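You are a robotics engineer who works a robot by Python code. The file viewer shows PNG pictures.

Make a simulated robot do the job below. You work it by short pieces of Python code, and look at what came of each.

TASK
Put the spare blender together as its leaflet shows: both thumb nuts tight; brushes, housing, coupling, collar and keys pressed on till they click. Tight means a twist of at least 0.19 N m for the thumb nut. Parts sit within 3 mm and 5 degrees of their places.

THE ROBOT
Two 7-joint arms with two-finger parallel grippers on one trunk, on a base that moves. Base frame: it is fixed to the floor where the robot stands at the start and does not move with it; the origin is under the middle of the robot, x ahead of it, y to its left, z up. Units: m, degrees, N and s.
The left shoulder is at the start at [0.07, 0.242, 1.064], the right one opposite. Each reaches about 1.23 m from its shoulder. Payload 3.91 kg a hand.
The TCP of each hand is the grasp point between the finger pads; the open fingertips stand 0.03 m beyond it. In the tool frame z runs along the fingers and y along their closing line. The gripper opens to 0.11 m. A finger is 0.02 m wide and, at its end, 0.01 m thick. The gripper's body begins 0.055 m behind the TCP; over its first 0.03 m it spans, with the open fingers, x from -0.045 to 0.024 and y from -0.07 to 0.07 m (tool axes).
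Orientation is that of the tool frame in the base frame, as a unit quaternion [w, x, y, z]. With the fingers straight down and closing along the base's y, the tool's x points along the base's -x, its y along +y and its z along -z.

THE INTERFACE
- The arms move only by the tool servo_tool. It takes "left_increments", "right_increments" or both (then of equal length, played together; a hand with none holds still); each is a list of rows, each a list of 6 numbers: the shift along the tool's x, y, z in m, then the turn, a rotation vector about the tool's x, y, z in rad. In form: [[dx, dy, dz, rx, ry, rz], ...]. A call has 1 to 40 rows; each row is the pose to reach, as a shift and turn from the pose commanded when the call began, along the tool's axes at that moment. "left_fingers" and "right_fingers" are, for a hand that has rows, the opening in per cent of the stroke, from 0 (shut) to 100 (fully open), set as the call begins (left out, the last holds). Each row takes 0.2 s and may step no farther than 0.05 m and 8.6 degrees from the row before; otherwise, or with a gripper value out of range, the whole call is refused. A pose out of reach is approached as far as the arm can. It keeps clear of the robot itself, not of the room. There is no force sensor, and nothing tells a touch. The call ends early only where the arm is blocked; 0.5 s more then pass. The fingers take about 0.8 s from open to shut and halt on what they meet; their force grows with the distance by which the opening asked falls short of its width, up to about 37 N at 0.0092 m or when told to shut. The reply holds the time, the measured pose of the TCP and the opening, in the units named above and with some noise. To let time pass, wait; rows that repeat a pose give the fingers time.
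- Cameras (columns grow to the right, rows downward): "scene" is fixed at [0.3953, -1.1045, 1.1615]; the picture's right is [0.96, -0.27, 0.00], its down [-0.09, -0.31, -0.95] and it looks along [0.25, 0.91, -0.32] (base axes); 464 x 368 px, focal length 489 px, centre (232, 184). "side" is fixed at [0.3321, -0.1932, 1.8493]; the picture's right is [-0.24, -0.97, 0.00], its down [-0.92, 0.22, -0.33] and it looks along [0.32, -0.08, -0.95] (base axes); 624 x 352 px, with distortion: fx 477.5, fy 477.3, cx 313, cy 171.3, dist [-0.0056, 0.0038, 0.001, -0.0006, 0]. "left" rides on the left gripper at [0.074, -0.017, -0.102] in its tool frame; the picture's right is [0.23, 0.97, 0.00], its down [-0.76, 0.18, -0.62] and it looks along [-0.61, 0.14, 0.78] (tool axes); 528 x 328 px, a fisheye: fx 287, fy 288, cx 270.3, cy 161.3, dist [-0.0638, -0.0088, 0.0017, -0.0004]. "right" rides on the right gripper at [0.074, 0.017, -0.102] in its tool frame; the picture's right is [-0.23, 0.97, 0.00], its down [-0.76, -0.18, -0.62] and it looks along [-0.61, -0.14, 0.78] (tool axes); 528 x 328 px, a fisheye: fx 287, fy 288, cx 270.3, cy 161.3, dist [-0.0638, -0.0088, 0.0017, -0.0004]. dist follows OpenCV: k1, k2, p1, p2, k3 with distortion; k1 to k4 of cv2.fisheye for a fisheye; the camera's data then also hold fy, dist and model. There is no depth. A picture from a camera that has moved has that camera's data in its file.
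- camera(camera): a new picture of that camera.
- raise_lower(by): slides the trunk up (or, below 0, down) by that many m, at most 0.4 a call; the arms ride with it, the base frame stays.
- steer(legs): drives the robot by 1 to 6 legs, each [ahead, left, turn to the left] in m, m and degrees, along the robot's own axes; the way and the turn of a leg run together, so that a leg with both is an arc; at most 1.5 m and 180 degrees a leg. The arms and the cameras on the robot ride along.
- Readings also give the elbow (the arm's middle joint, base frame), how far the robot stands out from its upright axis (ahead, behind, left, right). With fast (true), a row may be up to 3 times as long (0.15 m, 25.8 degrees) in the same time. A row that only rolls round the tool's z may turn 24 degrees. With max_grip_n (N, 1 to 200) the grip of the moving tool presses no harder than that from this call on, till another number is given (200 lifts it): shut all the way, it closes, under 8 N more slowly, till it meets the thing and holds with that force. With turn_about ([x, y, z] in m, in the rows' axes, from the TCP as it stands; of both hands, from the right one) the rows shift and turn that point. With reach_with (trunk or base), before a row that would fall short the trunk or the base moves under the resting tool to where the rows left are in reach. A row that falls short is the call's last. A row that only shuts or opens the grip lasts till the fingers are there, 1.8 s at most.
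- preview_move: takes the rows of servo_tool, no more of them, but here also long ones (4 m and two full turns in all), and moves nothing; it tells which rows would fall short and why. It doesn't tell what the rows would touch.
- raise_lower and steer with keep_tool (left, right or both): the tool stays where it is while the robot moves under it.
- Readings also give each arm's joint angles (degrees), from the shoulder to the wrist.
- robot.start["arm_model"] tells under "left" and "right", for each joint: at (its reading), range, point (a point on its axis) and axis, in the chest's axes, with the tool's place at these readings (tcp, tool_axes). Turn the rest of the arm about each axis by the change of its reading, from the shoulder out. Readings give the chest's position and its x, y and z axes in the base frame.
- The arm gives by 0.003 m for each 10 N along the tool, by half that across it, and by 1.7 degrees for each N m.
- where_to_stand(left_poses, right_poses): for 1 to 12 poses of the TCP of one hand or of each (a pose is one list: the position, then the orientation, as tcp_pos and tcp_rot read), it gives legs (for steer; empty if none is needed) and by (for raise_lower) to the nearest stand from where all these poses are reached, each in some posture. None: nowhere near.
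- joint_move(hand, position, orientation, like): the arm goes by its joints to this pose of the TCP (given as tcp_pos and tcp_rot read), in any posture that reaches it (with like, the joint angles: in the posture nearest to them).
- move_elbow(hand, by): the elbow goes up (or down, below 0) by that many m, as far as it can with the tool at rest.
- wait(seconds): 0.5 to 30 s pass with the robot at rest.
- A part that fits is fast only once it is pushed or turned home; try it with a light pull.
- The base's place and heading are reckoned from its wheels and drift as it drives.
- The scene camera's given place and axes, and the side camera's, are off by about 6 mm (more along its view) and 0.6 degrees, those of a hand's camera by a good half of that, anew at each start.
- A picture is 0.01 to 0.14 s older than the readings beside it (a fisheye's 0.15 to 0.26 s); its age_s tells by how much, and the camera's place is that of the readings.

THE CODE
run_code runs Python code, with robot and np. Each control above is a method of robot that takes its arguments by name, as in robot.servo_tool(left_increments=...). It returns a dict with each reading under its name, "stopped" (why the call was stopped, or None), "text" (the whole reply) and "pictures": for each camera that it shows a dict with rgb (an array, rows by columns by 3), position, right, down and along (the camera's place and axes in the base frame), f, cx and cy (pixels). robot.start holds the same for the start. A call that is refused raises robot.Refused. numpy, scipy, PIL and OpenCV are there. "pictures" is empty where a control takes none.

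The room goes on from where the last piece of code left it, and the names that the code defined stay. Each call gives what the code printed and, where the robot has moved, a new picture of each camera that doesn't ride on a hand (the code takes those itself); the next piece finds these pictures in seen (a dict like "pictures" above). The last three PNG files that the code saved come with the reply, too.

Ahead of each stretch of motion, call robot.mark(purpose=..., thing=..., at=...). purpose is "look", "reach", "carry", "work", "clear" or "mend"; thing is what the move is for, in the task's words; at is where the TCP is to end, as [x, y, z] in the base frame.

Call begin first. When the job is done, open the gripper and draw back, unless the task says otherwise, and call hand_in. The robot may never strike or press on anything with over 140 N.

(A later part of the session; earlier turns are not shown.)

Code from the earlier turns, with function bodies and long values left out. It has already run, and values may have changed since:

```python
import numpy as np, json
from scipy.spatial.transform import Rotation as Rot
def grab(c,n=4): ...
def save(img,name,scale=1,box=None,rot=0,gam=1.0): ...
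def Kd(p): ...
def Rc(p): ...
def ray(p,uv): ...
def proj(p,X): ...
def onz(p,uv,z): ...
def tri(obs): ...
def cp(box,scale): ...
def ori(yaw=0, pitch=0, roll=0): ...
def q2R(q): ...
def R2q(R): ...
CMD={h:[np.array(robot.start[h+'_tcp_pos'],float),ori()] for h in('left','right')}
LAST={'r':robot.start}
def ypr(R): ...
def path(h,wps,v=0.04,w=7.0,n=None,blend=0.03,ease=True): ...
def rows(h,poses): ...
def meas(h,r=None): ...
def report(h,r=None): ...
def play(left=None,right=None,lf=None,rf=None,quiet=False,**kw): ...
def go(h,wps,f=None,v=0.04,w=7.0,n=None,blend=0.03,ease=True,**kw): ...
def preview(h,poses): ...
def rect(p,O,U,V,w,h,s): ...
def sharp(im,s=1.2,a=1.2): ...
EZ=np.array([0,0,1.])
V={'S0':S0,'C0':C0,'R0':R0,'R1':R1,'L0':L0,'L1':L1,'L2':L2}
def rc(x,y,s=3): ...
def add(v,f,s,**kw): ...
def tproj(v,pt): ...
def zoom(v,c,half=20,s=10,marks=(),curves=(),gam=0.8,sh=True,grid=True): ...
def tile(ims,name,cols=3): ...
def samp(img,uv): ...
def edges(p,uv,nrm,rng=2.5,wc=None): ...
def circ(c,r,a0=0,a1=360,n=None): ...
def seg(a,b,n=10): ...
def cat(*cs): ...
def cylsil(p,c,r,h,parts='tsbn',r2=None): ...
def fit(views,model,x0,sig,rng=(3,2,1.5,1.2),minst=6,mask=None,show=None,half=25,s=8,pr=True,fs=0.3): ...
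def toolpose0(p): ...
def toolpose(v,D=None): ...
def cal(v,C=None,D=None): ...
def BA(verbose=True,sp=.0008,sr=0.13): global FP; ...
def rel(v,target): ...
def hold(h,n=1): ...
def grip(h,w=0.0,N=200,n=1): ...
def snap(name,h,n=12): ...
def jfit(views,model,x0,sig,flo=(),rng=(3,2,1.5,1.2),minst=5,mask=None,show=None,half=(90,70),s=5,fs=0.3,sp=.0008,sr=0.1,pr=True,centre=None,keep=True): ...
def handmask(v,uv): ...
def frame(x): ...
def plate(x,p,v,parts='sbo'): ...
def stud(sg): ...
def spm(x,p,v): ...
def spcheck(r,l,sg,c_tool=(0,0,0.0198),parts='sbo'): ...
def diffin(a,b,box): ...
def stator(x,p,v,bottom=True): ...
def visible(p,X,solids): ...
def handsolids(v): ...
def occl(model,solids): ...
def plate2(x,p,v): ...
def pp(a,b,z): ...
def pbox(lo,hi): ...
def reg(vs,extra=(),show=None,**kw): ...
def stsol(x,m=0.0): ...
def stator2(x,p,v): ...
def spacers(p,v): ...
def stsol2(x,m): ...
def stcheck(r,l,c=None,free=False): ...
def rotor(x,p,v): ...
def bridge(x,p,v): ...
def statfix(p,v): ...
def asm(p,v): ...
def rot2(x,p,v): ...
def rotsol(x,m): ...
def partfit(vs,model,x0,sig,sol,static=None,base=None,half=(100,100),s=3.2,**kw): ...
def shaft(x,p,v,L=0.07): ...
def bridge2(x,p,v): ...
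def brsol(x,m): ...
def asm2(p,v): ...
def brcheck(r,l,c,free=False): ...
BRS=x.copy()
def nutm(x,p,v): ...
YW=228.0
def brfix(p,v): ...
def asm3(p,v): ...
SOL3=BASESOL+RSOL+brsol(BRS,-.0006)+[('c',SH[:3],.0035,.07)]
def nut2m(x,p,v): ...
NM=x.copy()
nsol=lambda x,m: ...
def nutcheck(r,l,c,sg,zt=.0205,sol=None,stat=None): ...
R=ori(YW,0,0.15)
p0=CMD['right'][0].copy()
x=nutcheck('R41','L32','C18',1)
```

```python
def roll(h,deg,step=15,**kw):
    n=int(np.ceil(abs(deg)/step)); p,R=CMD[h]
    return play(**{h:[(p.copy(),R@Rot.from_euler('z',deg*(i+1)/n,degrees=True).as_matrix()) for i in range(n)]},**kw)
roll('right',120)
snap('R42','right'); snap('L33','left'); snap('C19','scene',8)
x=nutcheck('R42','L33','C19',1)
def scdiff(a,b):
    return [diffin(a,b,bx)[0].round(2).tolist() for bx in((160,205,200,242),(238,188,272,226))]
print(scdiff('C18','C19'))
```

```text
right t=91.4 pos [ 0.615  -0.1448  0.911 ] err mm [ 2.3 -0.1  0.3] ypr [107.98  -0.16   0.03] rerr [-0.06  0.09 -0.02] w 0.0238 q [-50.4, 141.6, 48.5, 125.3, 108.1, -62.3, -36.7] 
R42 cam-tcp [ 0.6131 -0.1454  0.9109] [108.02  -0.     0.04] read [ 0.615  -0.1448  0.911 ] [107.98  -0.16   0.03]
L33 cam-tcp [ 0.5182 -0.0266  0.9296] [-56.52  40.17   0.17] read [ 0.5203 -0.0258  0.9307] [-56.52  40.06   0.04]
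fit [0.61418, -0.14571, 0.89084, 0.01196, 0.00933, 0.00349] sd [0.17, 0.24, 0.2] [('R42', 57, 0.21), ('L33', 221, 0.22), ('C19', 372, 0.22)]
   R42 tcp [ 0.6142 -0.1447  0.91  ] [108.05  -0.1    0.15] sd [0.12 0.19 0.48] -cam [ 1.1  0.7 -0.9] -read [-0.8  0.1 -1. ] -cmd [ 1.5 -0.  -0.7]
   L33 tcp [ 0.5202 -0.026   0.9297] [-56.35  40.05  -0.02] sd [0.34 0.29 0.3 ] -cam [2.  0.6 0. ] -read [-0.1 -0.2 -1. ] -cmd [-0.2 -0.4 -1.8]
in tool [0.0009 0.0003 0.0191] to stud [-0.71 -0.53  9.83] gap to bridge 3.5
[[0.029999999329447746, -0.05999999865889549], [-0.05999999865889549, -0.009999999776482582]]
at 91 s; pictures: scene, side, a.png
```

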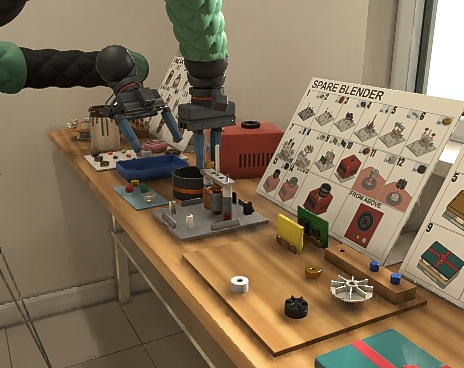

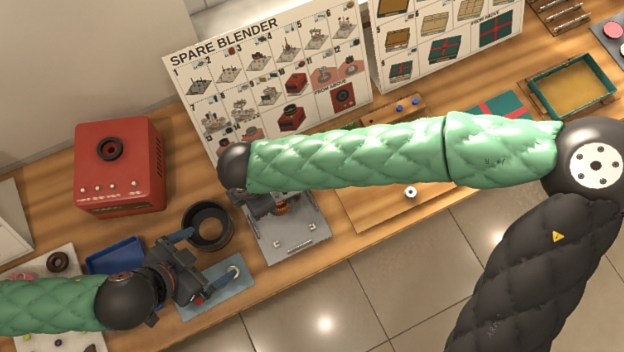

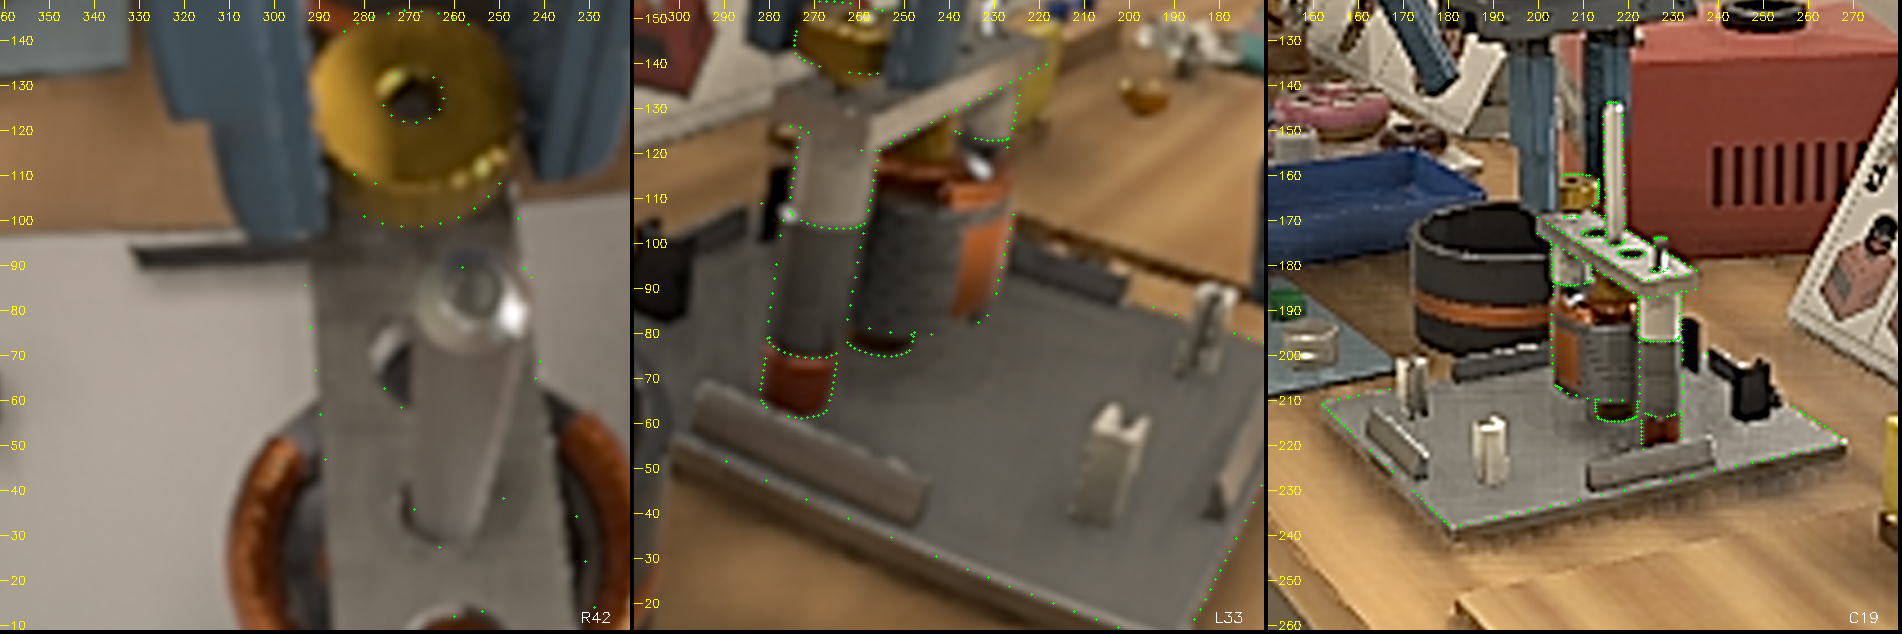

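```python
def screw(h,deg,dz,step=15,dxy=(0,0),**kw):
    # one gently sinking row, then pure rolls
    p,R=CMD[h]; p=p+[dxy[0],dxy[1],-dz]; n=int(np.ceil((abs(deg)-8)/step)); sg=np.sign(deg)
    an=[8*sg]+[8*sg+(deg-8*sg)*(i+1)/n for i in range(n)]
    return play(**{h:[(p.copy(),R@Rot.from_euler('z',a,degrees=True).as_matrix()) for a in an]},**kw)
screw('right',192,0.001,dxy=(-0.0003,-0.0002))
snap('R43','right'); snap('L34','left'); snap('C20','scene',8)
x=nutcheck('R43','L34','C20',1); print(scdiff('C18','C20'))
tile([zoom(v,(262,141),(20,17),16) for v in('L33','L34')]+[zoom(v,(269,127),(20,17),16) for v in('R42','R43')],'b.png',2)
```

```text
right t=94.6 pos [ 0.6153 -0.1453  0.9099] err mm [ 2.9 -0.4  0.2] ypr [-84.16   0.09   0.08] rerr [ 0.02  0.03 -0.16] w 0.0238 q [-47.2, 144.1, 44.2, 125.4, 110.2, -58.5, 154.2] 
R43 cam-tcp [ 0.6126 -0.1468  0.9098] [-84.15   0.14   0.11] read [ 0.6153 -0.1453  0.9099] [-84.16   0.09   0.08]
L34 cam-tcp [ 0.5179 -0.0262  0.9294] [-56.52  40.18   0.14] read [ 0.52   -0.0255  0.9305] [-56.52  40.06   0.04]
fit [0.61459, -0.14736, 0.8881, 0.01196, 0.00933, 0.00349] sd [0.22, 0.22, 0.24] [('R43', 143, 0.32), ('L34', 222, 0.23), ('C20', 372, 0.22)]
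   R43 tcp [ 0.6139 -0.1461  0.91  ] [-83.99   0.11  -0.08] sd [0.18 0.21 0.31] -cam [1.4 0.7 0.2] -read [-1.4 -0.8  0.1] -cmd [ 1.5 -1.2  0.3]
   L34 tcp [ 0.5198 -0.0265  0.9296] [-56.38  40.08   0.04] sd [0.34 0.29 0.3 ] -cam [ 1.9 -0.3  0.2] -read [-0.2 -1.  -0.9] -cmd [-0.6 -0.9 -1.8]
in tool [-0.0013  0.0006  0.0219] to stud [-1.12  1.12 12.57] gap to bridge 0.8
[[-0.05000000074505806, -0.10000000149011612], [0.009999999776482582, -0.029999999329447746]]
at 95 s; pictures: scene, side, a.png, b.png
```

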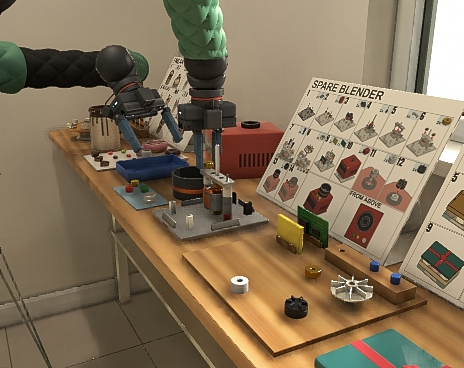

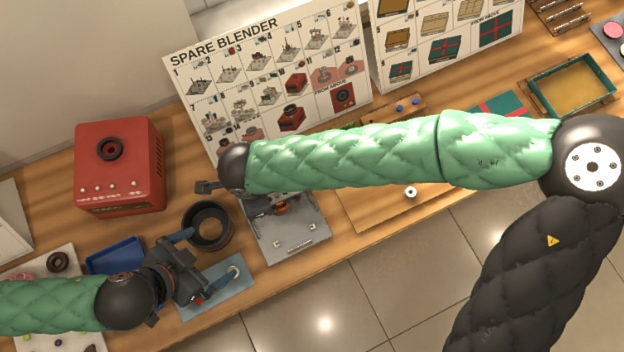

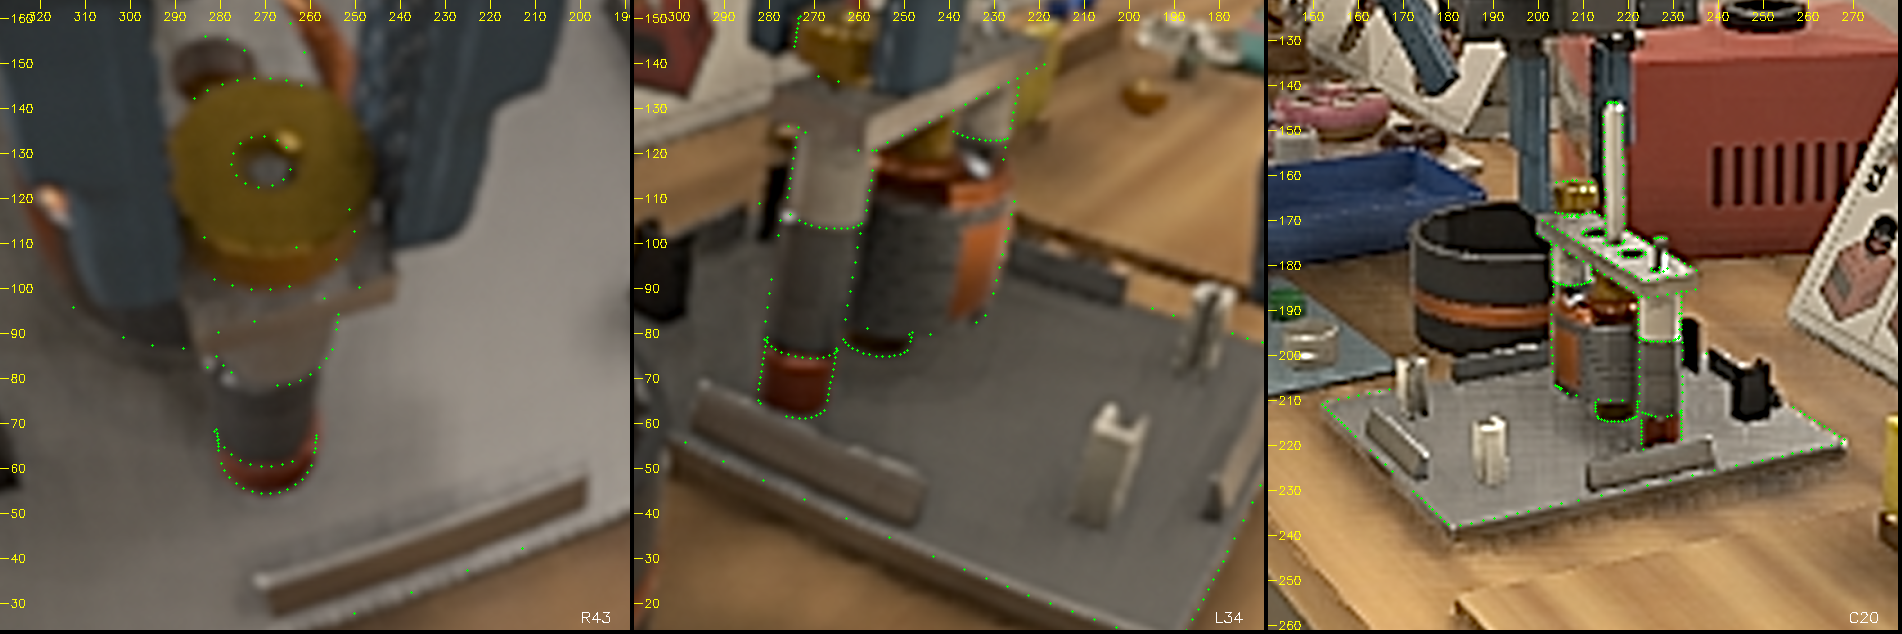

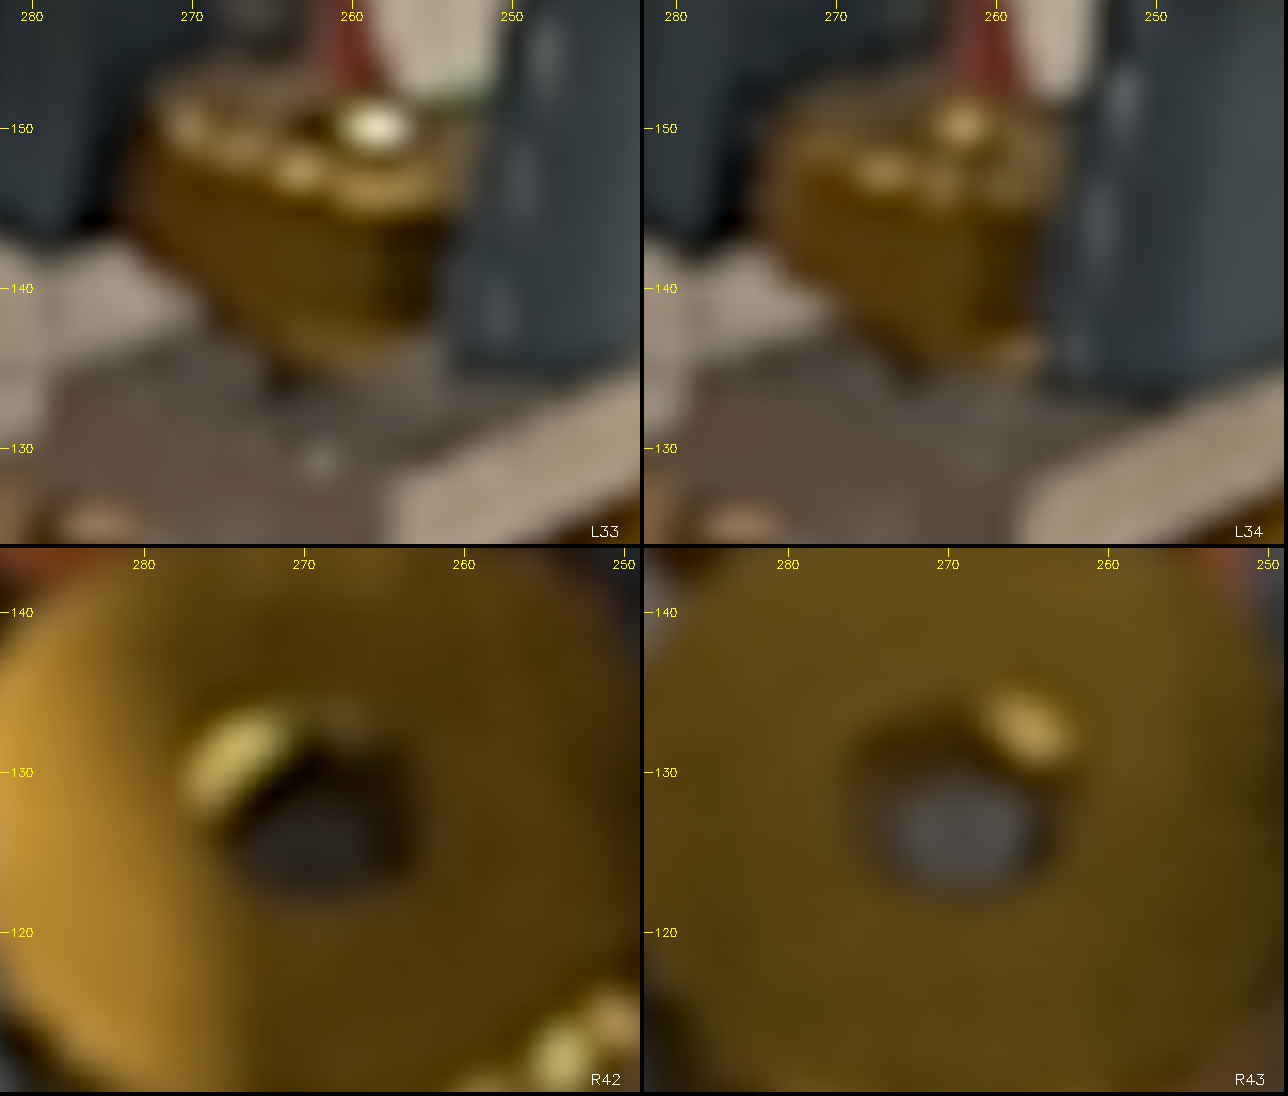

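```python
grip('right',0.032,22)
p,R=CMD['right']
screw('right',-312,-0.0018,step=23.5)
snap('R44','right'); snap('L35','left'); snap('C21','scene',8)
x=nutcheck('R44','L35','C21',1,zt=.021)
tile([zoom(v,(269,127),(40,35),8) for v in('R41','R44')],'b.png',2)
```

```text
right t=95.4 pos [ 0.6132 -0.1452  0.9087] err mm [ 0.8 -0.3 -1. ] ypr [-84.16   0.09   0.08] rerr [ 0.02  0.03 -0.16] w 0.0318 q [-47.3, 144.2, 44.1, 125.4, 110.2, -58.4, 154.3] 
right t=98.7 pos [ 0.6126 -0.1459  0.9097] err mm [ 0.2 -1.  -1.8] ypr [-131.95    0.3     0.12] rerr [-0.2   0.23  0.05] w 0.0318 q [-64.2, 134.8, 65.3, 125.3, 101.2, -75.3, -153.2] 
R44 cam-tcp [ 0.6129 -0.1468  0.9104] [-131.98    0.3     0.03] read [ 0.6126 -0.1459  0.9097] [-131.95    0.3     0.12]
L35 cam-tcp [ 0.518  -0.0265  0.9298] [-56.53  40.18   0.19] read [ 0.5201 -0.0258  0.9308] [-56.52  40.06   0.04]
fit [0.6131, -0.14642, 0.89029, 0.01196, 0.00933, 0.00349] sd [0.15, 0.15, 0.22] [('R44', 209, 0.31), ('L35', 226, 0.23), ('C21', 378, 0.22)]
   R44 tcp [ 0.6121 -0.1466  0.9091] [-132.25    0.42    0.18] sd [0.15 0.17 0.21] -cam [-0.7  0.2 -1.3] -read [-0.5 -0.7 -0.6] -cmd [-0.2 -1.6 -2.3]
   L35 tcp [ 0.5199 -0.0268  0.9291] [-56.49  40.06   0.18] sd [0.34 0.29 0.3 ] -cam [ 1.9 -0.4 -0.6] -read [-0.2 -1.  -1.7] -cmd [-0.5 -1.2 -2.3]
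in tool [0.0009 0.0005 0.0188] to stud [ 0.37  0.18 10.37] gap to bridge 2.9
at 99 s; pictures: scene, side, a.png, b.png
```

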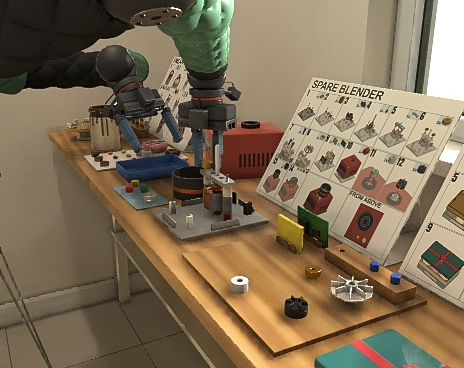

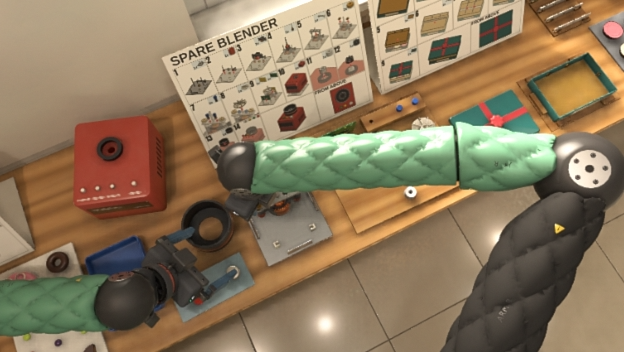

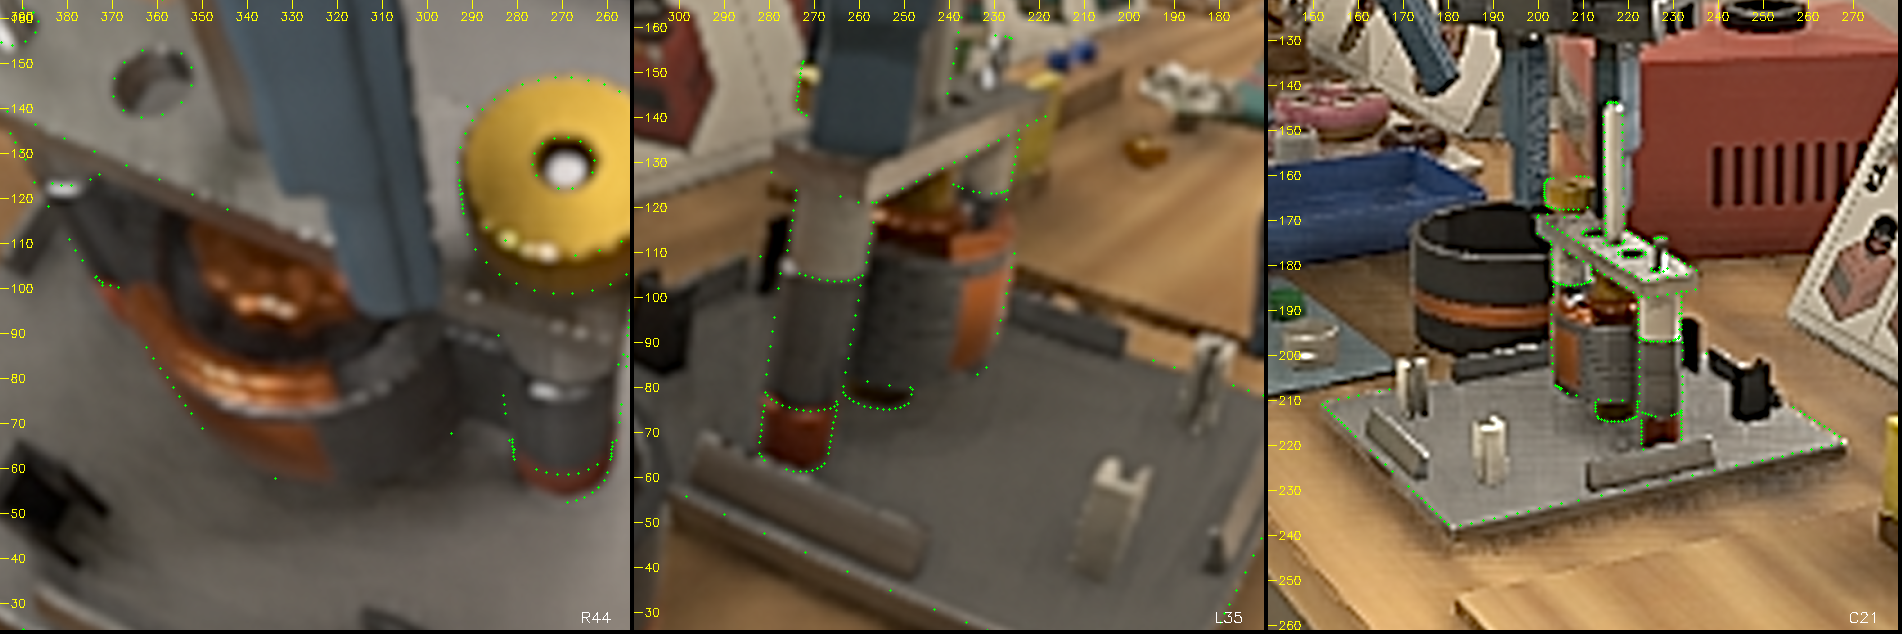

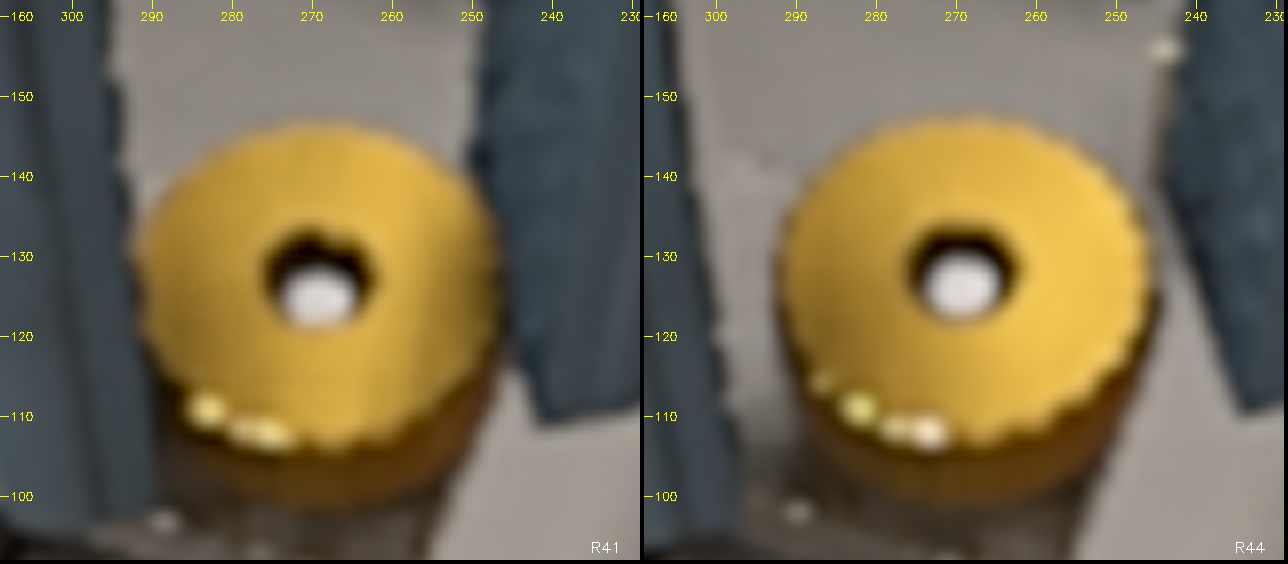

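```python
grip('right',0,13)
screw('right',156,0.002,dxy=(0.0002,0.0001),step=19)
snap('R45','right'); snap('L36','left'); snap('C22','scene',8)
print(scdiff('C18','C22'))
tile([zoom(v,(269,127),(30,28),8) for v in('R42','R43','R44','R45')]+[zoom(v,(262,141),(20,18),12) for v in('L33','L34','L35','L36')],'b.png',4)
```

```text
right t=99.8 pos [ 0.6125 -0.1461  0.9099] err mm [ 0.1 -1.2 -1.6] ypr [-131.84    0.15    0.06] rerr [-0.05  0.17  0.16] w 0.0244 q [-64.1, 134.8, 65.2, 125.4, 101.1, -75.2, -153.2] 
right t=102.2 pos [ 0.6142 -0.1447  0.9075] err mm [ 1.6  0.1 -2. ] ypr [71.93  0.12 -0.23] rerr [ 0.14 -0.14 -0.07] w 0.0235 q [-49.6, 142.2, 47.3, 125.4, 108.2, -61.0, -0.7] 
R45 cam-tcp [ 0.6141 -0.1456  0.9078] [71.98  0.07 -0.14] read [ 0.6142 -0.1447  0.9075] [71.93  0.12 -0.23]
L36 cam-tcp [ 0.518  -0.0259  0.9296] [-56.5   40.2    0.15] read [ 0.5202 -0.0252  0.9306] [-56.52  40.06   0.04]
[[0.009999999776482582, -0.009999999776482582], [-0.019999999552965164, -0.009999999776482582]]
at 102 s; pictures: scene, side, b.png
```

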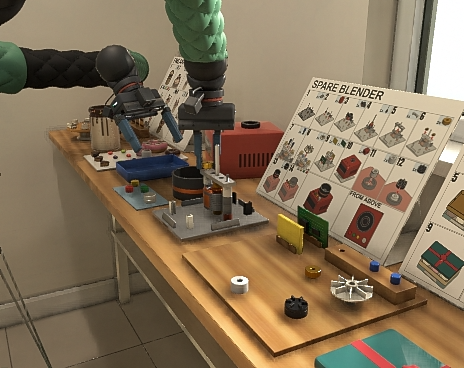

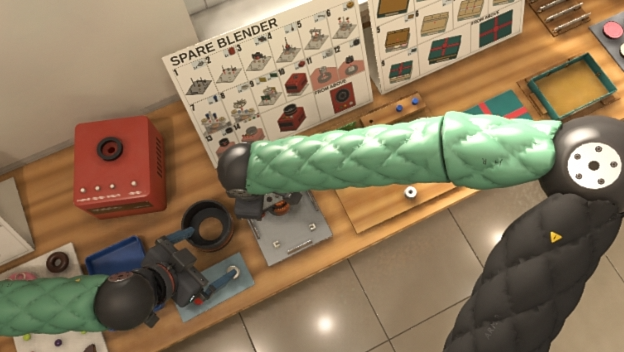

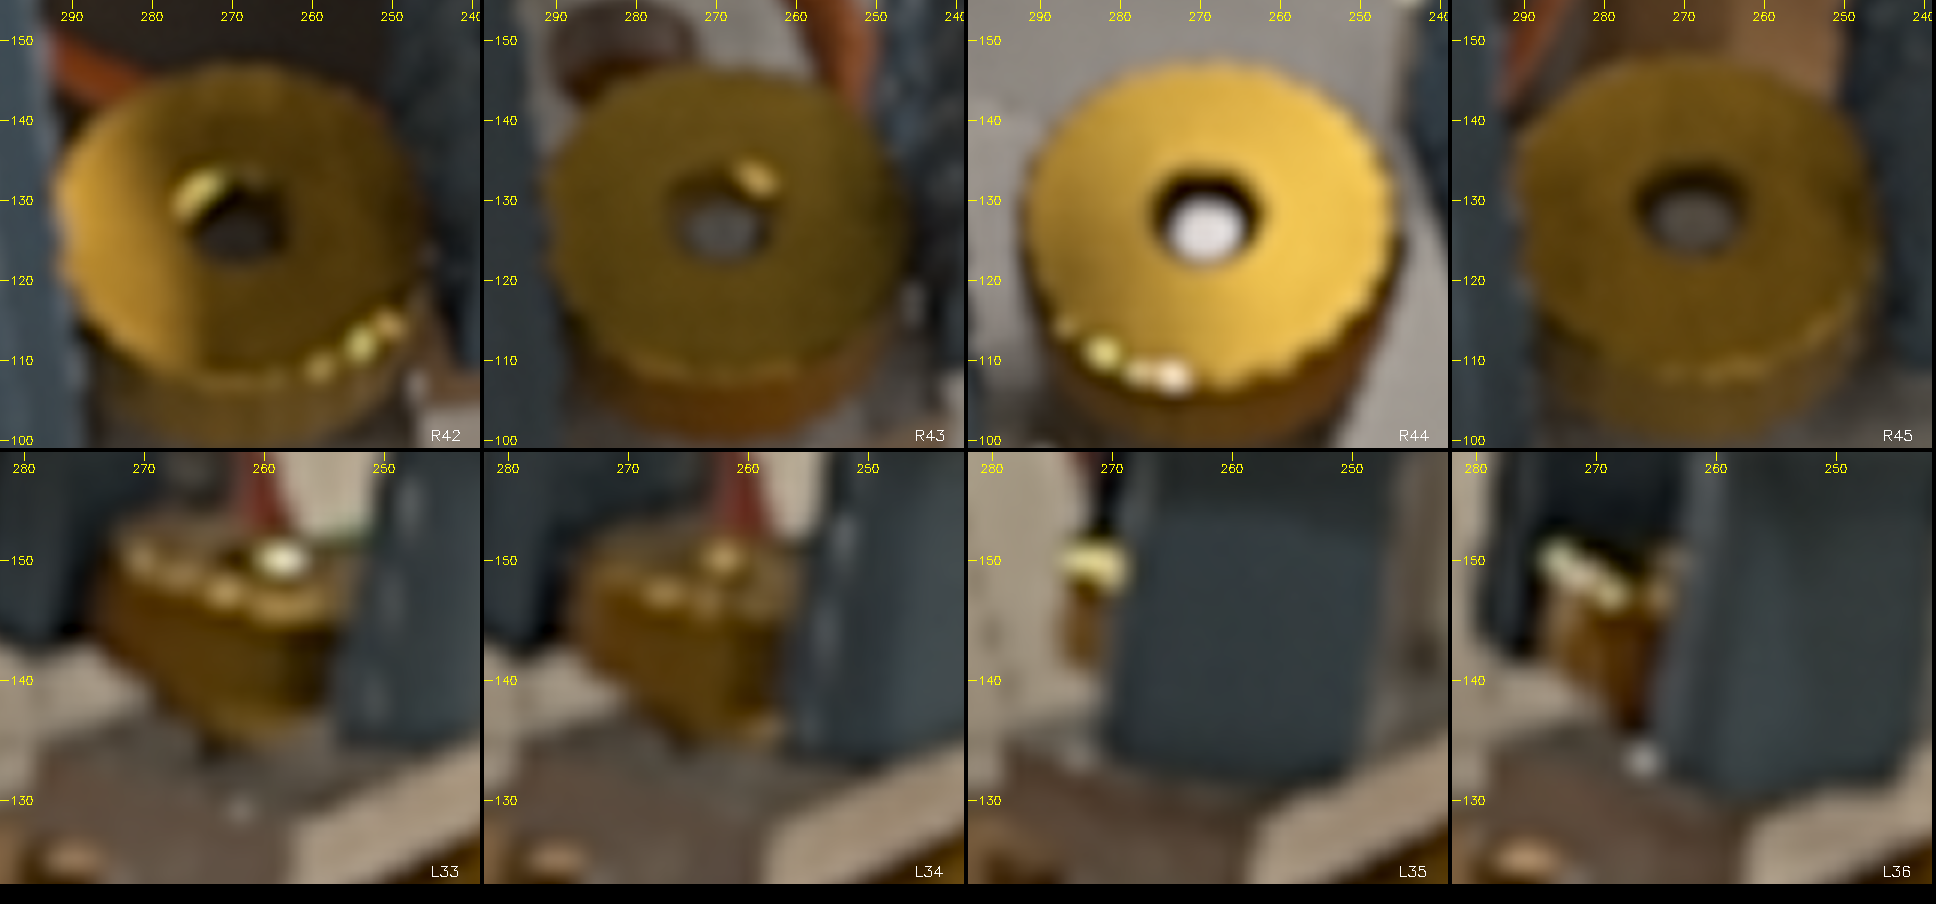

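```python
def nutd(x,p,v):
    c=np.array(x[:3]); d=p['position']-c; az=np.degrees(np.arctan2(d[1],d[0]))
    return cat(circ(c,x[3],az+135,az+225,20),circ(c-x[4]*EZ,x[3],az-45,az+45,20),circ(c,x[3],az-45,az+45,12),circ(c,.0035,az-100,az+100,10))
def depth(v,show=None):
    t,R=toolpose(v); x=jfit([v],nutd,np.r_[t+R@[0,0,.0203],.0119,.0095],[.002,.002,0,0,0],pr=False,minst=2.5,rng=(3,2,1.5))
    p=cal(v); c=x[:3]; d=p['position']-c; d[2]=0; d/=np.linalg.norm(d)
    s=np.linspace(-.007,.007,141); lat=np.cross(EZ,d)
    pr=np.mean([samp(p['rgb'],proj(p,c-s[:,None]*d+l*lat)) for l in(-.0005,0,.0005)],0)
    b=pr[:,2]; b=b-np.r_[b[:15],b[-15:]].mean(); k=b.argmax(); half=b[k]/2
    lo=k
    while b[lo]>half and lo>0: lo-=1
    hi=k
    while b[hi]>half and hi<140: hi+=1
    print(v,'nut in tool',(R.T@(c-t)*1e3).round(2),'tip edges near %.2f far %.2f  peak %.0f'%(s[lo]*1e3,s[hi]*1e3,b[k]))
for v in('R41','R42','R43','R44','R45'): depth(v)
tile([zoom(v,(208,164),(14,12),15,sh=False) for v in('C18','C19','C20','C21','C22')],'b.png',3)
```

```text
R41 nut in tool [ 0.37  0.04 20.3 ] tip edges near -3.60 far 0.00  peak 136
R42 nut in tool [ 0.01  0.11 20.3 ] tip edges near -4.70 far -0.30  peak 11
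R43 nut in tool [-0.22  0.01 20.3 ] tip edges near -3.40 far 0.40  peak 36
R44 nut in tool [-0.1  -0.12 20.3 ] tip edges near -3.30 far 0.50  peak 143
R45 nut in tool [-0.57 -0.24 20.3 ] tip edges near -3.30 far 0.70  peak 33
at 102 s; pictures: b.png
```

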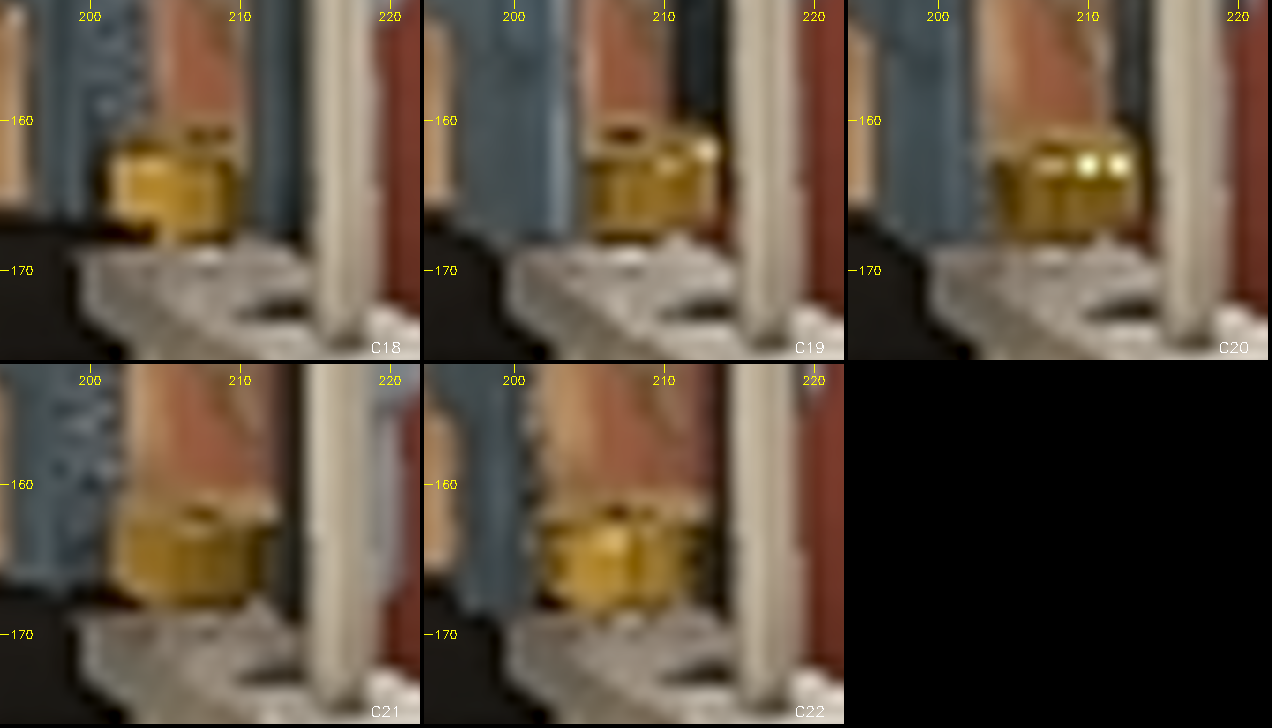

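```python
screw('right',160,0.0005,step=19)
snap('R46','right',20); snap('L37','left',20); snap('C23','scene',8)
print(scdiff('C18','C23')); depth('R46')
tile([zoom(v,(269,127),(30,28),8) for v in('R43','R46')]+[zoom(v,(262,141),(20,18),12) for v in('L34','L37')],'b.png',4)
print(diffin('L34','L37',(258,133,275,150)),diffin('L34','L37',(255,100,285,130)))
```

```text
right t=104.5 pos [ 0.6142 -0.1456  0.9069] err mm [ 1.6 -0.8 -2.1] ypr [-88.06  -0.08   0.08] rerr [ 0.18  0.03 -0.06] w 0.0235 q [-49.0, 142.6, 46.5, 125.4, 108.8, -60.6, 158.9] 
R46 cam-tcp [ 0.6128 -0.1474  0.9069] [-88.17   0.01   0.12] read [ 0.6142 -0.1456  0.9069] [-88.06  -0.08   0.08]
L37 cam-tcp [ 0.5177 -0.0263  0.9299] [-56.54  40.2    0.19] read [ 0.5198 -0.0257  0.9309] [-56.47  40.12   0.18]
[[-0.019999999552965164, -0.019999999552965164], [-0.03999999910593033, 0.009999999776482582]]
R46 nut in tool [-0.8   0.22 20.3 ] tip edges near -2.80 far 1.20  peak 54
(array([ 1.1535, -1.0259], dtype=float32), 0.7697665741845168) (array([-0.2345,  0.1981], dtype=float32), 0.9681209298750033)
at 104 s; pictures: scene, side, b.png
```

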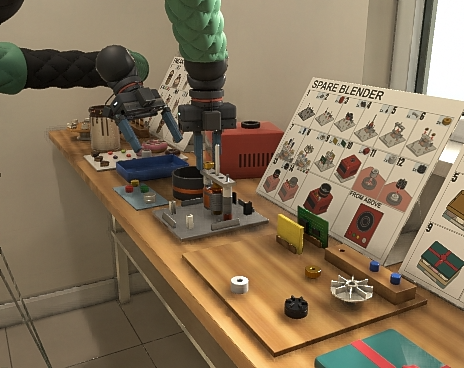

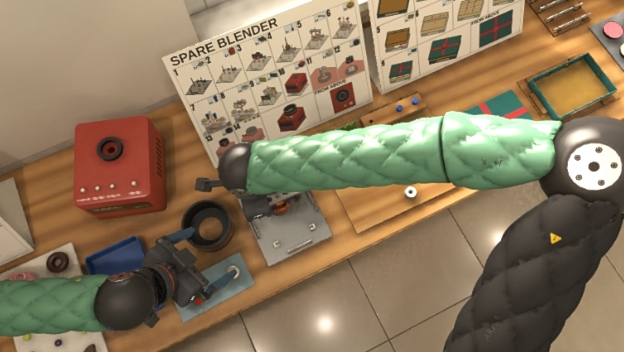

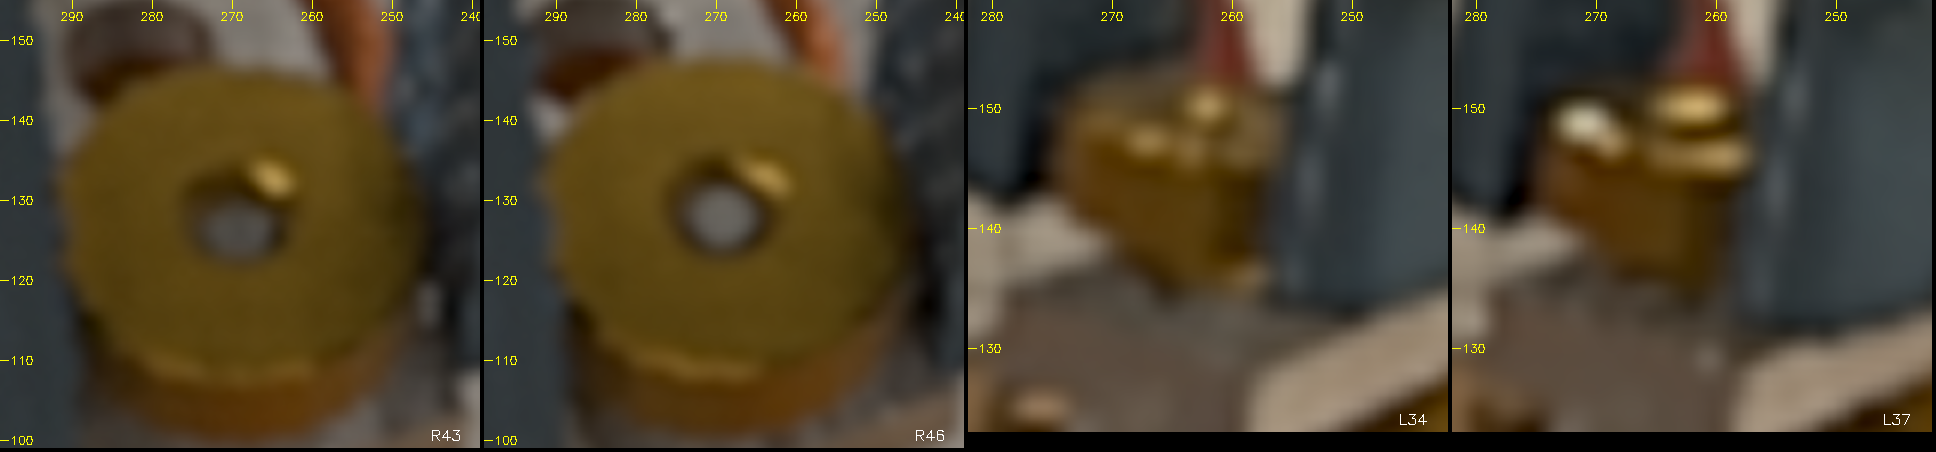

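```python
grip('right',0.032,13)
screw('right',-316,-0.0008,step=23.7)
grip('right',0,13)
snap('R47','right',20); depth('R47')
screw('right',156,0.0008,step=19)
snap('R48','right',20); snap('L38','left',20); snap('C24','scene',8)
print(scdiff('C18','C24')); depth('R48')
tile([zoom(v,(269,127),(30,28),8) for v in('R44','R47','R45','R48')]+[zoom(v,(262,141),(20,18),12) for v in('L36','L38')],'b.png',4)
```

```text
right t=105.0 pos [ 0.6142 -0.1454  0.9065] err mm [ 1.6 -0.6 -2.5] ypr [-88.06  -0.08   0.08] rerr [ 0.18  0.03 -0.06] w 0.0325 q [-49.0, 142.6, 46.5, 125.4, 108.8, -60.5, 158.9] 
right t=108.3 pos [ 0.614  -0.1452  0.9089] err mm [ 1.4 -0.4 -0.9] ypr [-131.95    0.3     0.12] rerr [-0.2   0.23  0.05] w 0.0325 q [-62.7, 135.5, 63.2, 125.3, 101.7, -73.8, -153.4] 
right t=109.4 pos [ 0.6134 -0.1455  0.9077] err mm [ 0.8 -0.7 -2.1] ypr [-131.84    0.2     0.16] rerr [-0.16  0.12  0.16] w 0.0241 q [-62.7, 135.4, 63.2, 125.4, 101.5, -73.7, -153.6] 
R47 cam-tcp [ 0.6132 -0.1467  0.9085] [-131.65    0.23    0.19] read [ 0.6134 -0.1455  0.9077] [-131.84    0.2     0.16]
R47 nut in tool [-0.57 -0.26 20.3 ] tip edges near -2.70 far 1.10  peak 140
right t=111.6 pos [ 0.6137 -0.1461  0.9065] err mm [ 1.1 -1.3 -2.5] ypr [71.86 -0.    0.  ] rerr [ 0.1   0.11 -0.14] w 0.0241 q [-49.8, 142.1, 47.4, 125.4, 108.4, -61.2, -0.9] 
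R48 cam-tcp [ 0.6134 -0.1458  0.906 ] [71.91  0.1  -0.02] read [ 0.6137 -0.1461  0.9065] [71.86 -0.    0.  ]
L38 cam-tcp [ 0.5181 -0.026   0.9296] [-56.51  40.2    0.14] read [ 0.5202 -0.0253  0.9306] [-56.52  40.06   0.04]
[[0.009999999776482582, -0.009999999776482582], [-0.07999999821186066, 0.03999999910593033]]
R48 nut in tool [-1.02  0.03 20.3 ] tip edges near -2.30 far 1.50  peak 39
at 112 s; pictures: scene, side, b.png
```

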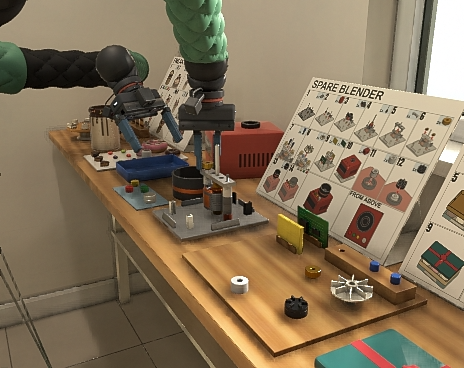

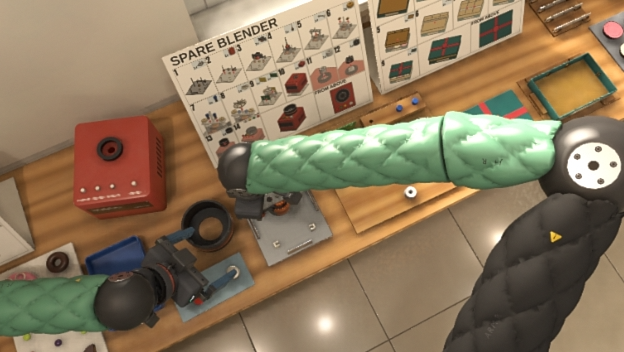

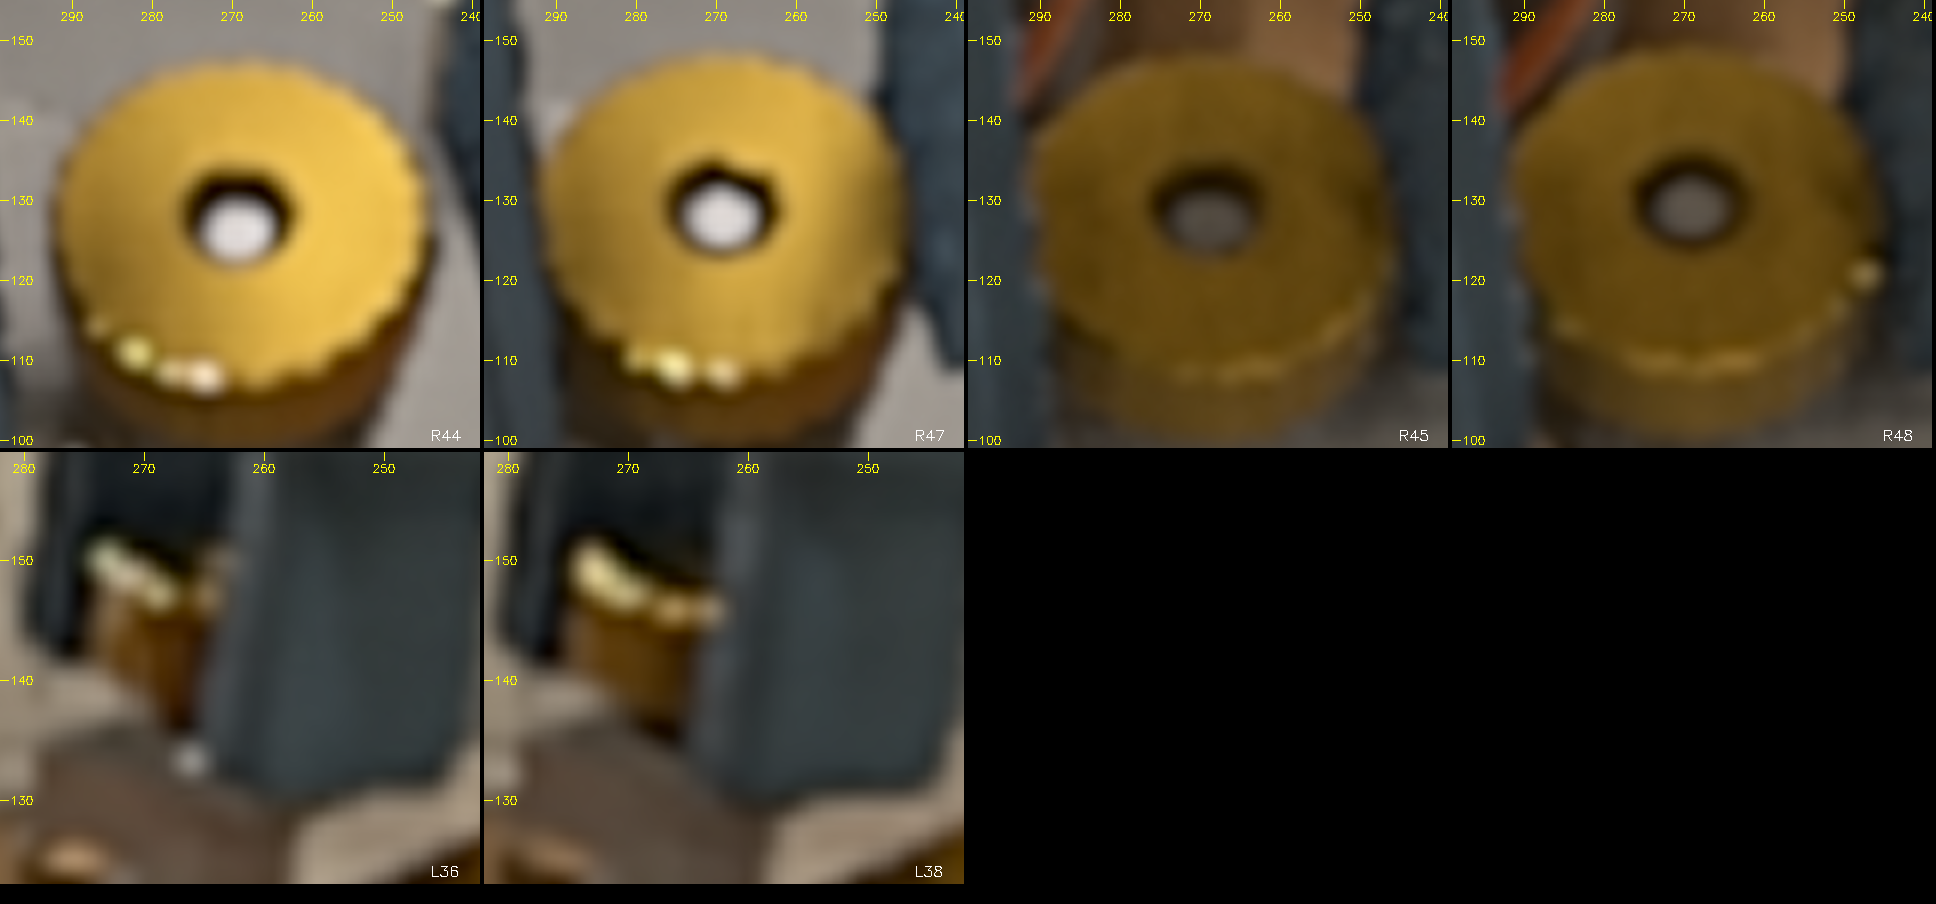

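```python
screw('right',80,0.0004,step=18)
snap('R49','right',20); depth('R49'); snap('C25','scene',8); print(scdiff('C18','C25'))
if abs(LAST['r']['right_grip_width']-0.0241)<0.00015 and np.abs(scdiff('C18','C25')).max()<0.3:
    screw('right',80,0.0002,step=18)
    snap('R50','right',20); snap('L39','left',20); snap('C26','scene',8)
    print(scdiff('C18','C26')); depth('R50')
    tile([zoom(v,(269,127),(30,28),8) for v in('R46','R50')]+[zoom(v,(262,141),(20,18),12) for v in('L37','L39')],'b.png',4)
```

```text
right t=113.2 pos [ 0.6139 -0.1462  0.9062] err mm [ 1.3 -1.4 -2.4] ypr [-7.91  0.14 -0.33] rerr [-0.25  0.02  0.09] w 0.024 q [-49.3, 142.7, 46.7, 125.3, 108.6, -60.9, 79.0] 
R49 cam-tcp [ 0.614  -0.1456  0.9071] [-8.02  0.12 -0.35] read [ 0.6139 -0.1462  0.9062] [-7.91  0.14 -0.33]
R49 nut in tool [-1.44 -0.15 20.3 ] tip edges near -2.60 far 1.30  peak 57
[[-0.009999999776482582, 0.019999999552965164], [-0.07999999821186066, 0.009999999776482582]]
right t=115.0 pos [ 0.6137 -0.1463  0.9061] err mm [ 1.1 -1.5 -2.3] ypr [-87.89  -0.08  -0.08] rerr [0.18 0.19 0.11] w 0.0232 q [-47.9, 143.7, 44.8, 125.4, 109.9, -58.9, 158.1] 
R50 cam-tcp [ 0.6145 -0.1458  0.9073] [-87.85   0.05  -0.08] read [ 0.6137 -0.1463  0.9061] [-87.89  -0.08  -0.08]
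L39 cam-tcp [ 0.518  -0.0262  0.9296] [-56.51  40.19   0.16] read [ 0.5201 -0.0255  0.9306] [-56.52  40.06   0.04]
[[0.019999999552965164, 0.009999999776482582], [-0.07999999821186066, 0.03999999910593033]]
R50 nut in tool [-1.27 -0.29 20.3 ] tip edges near -2.80 far 1.70  peak 49
at 115 s; pictures: scene, side, b.png
```

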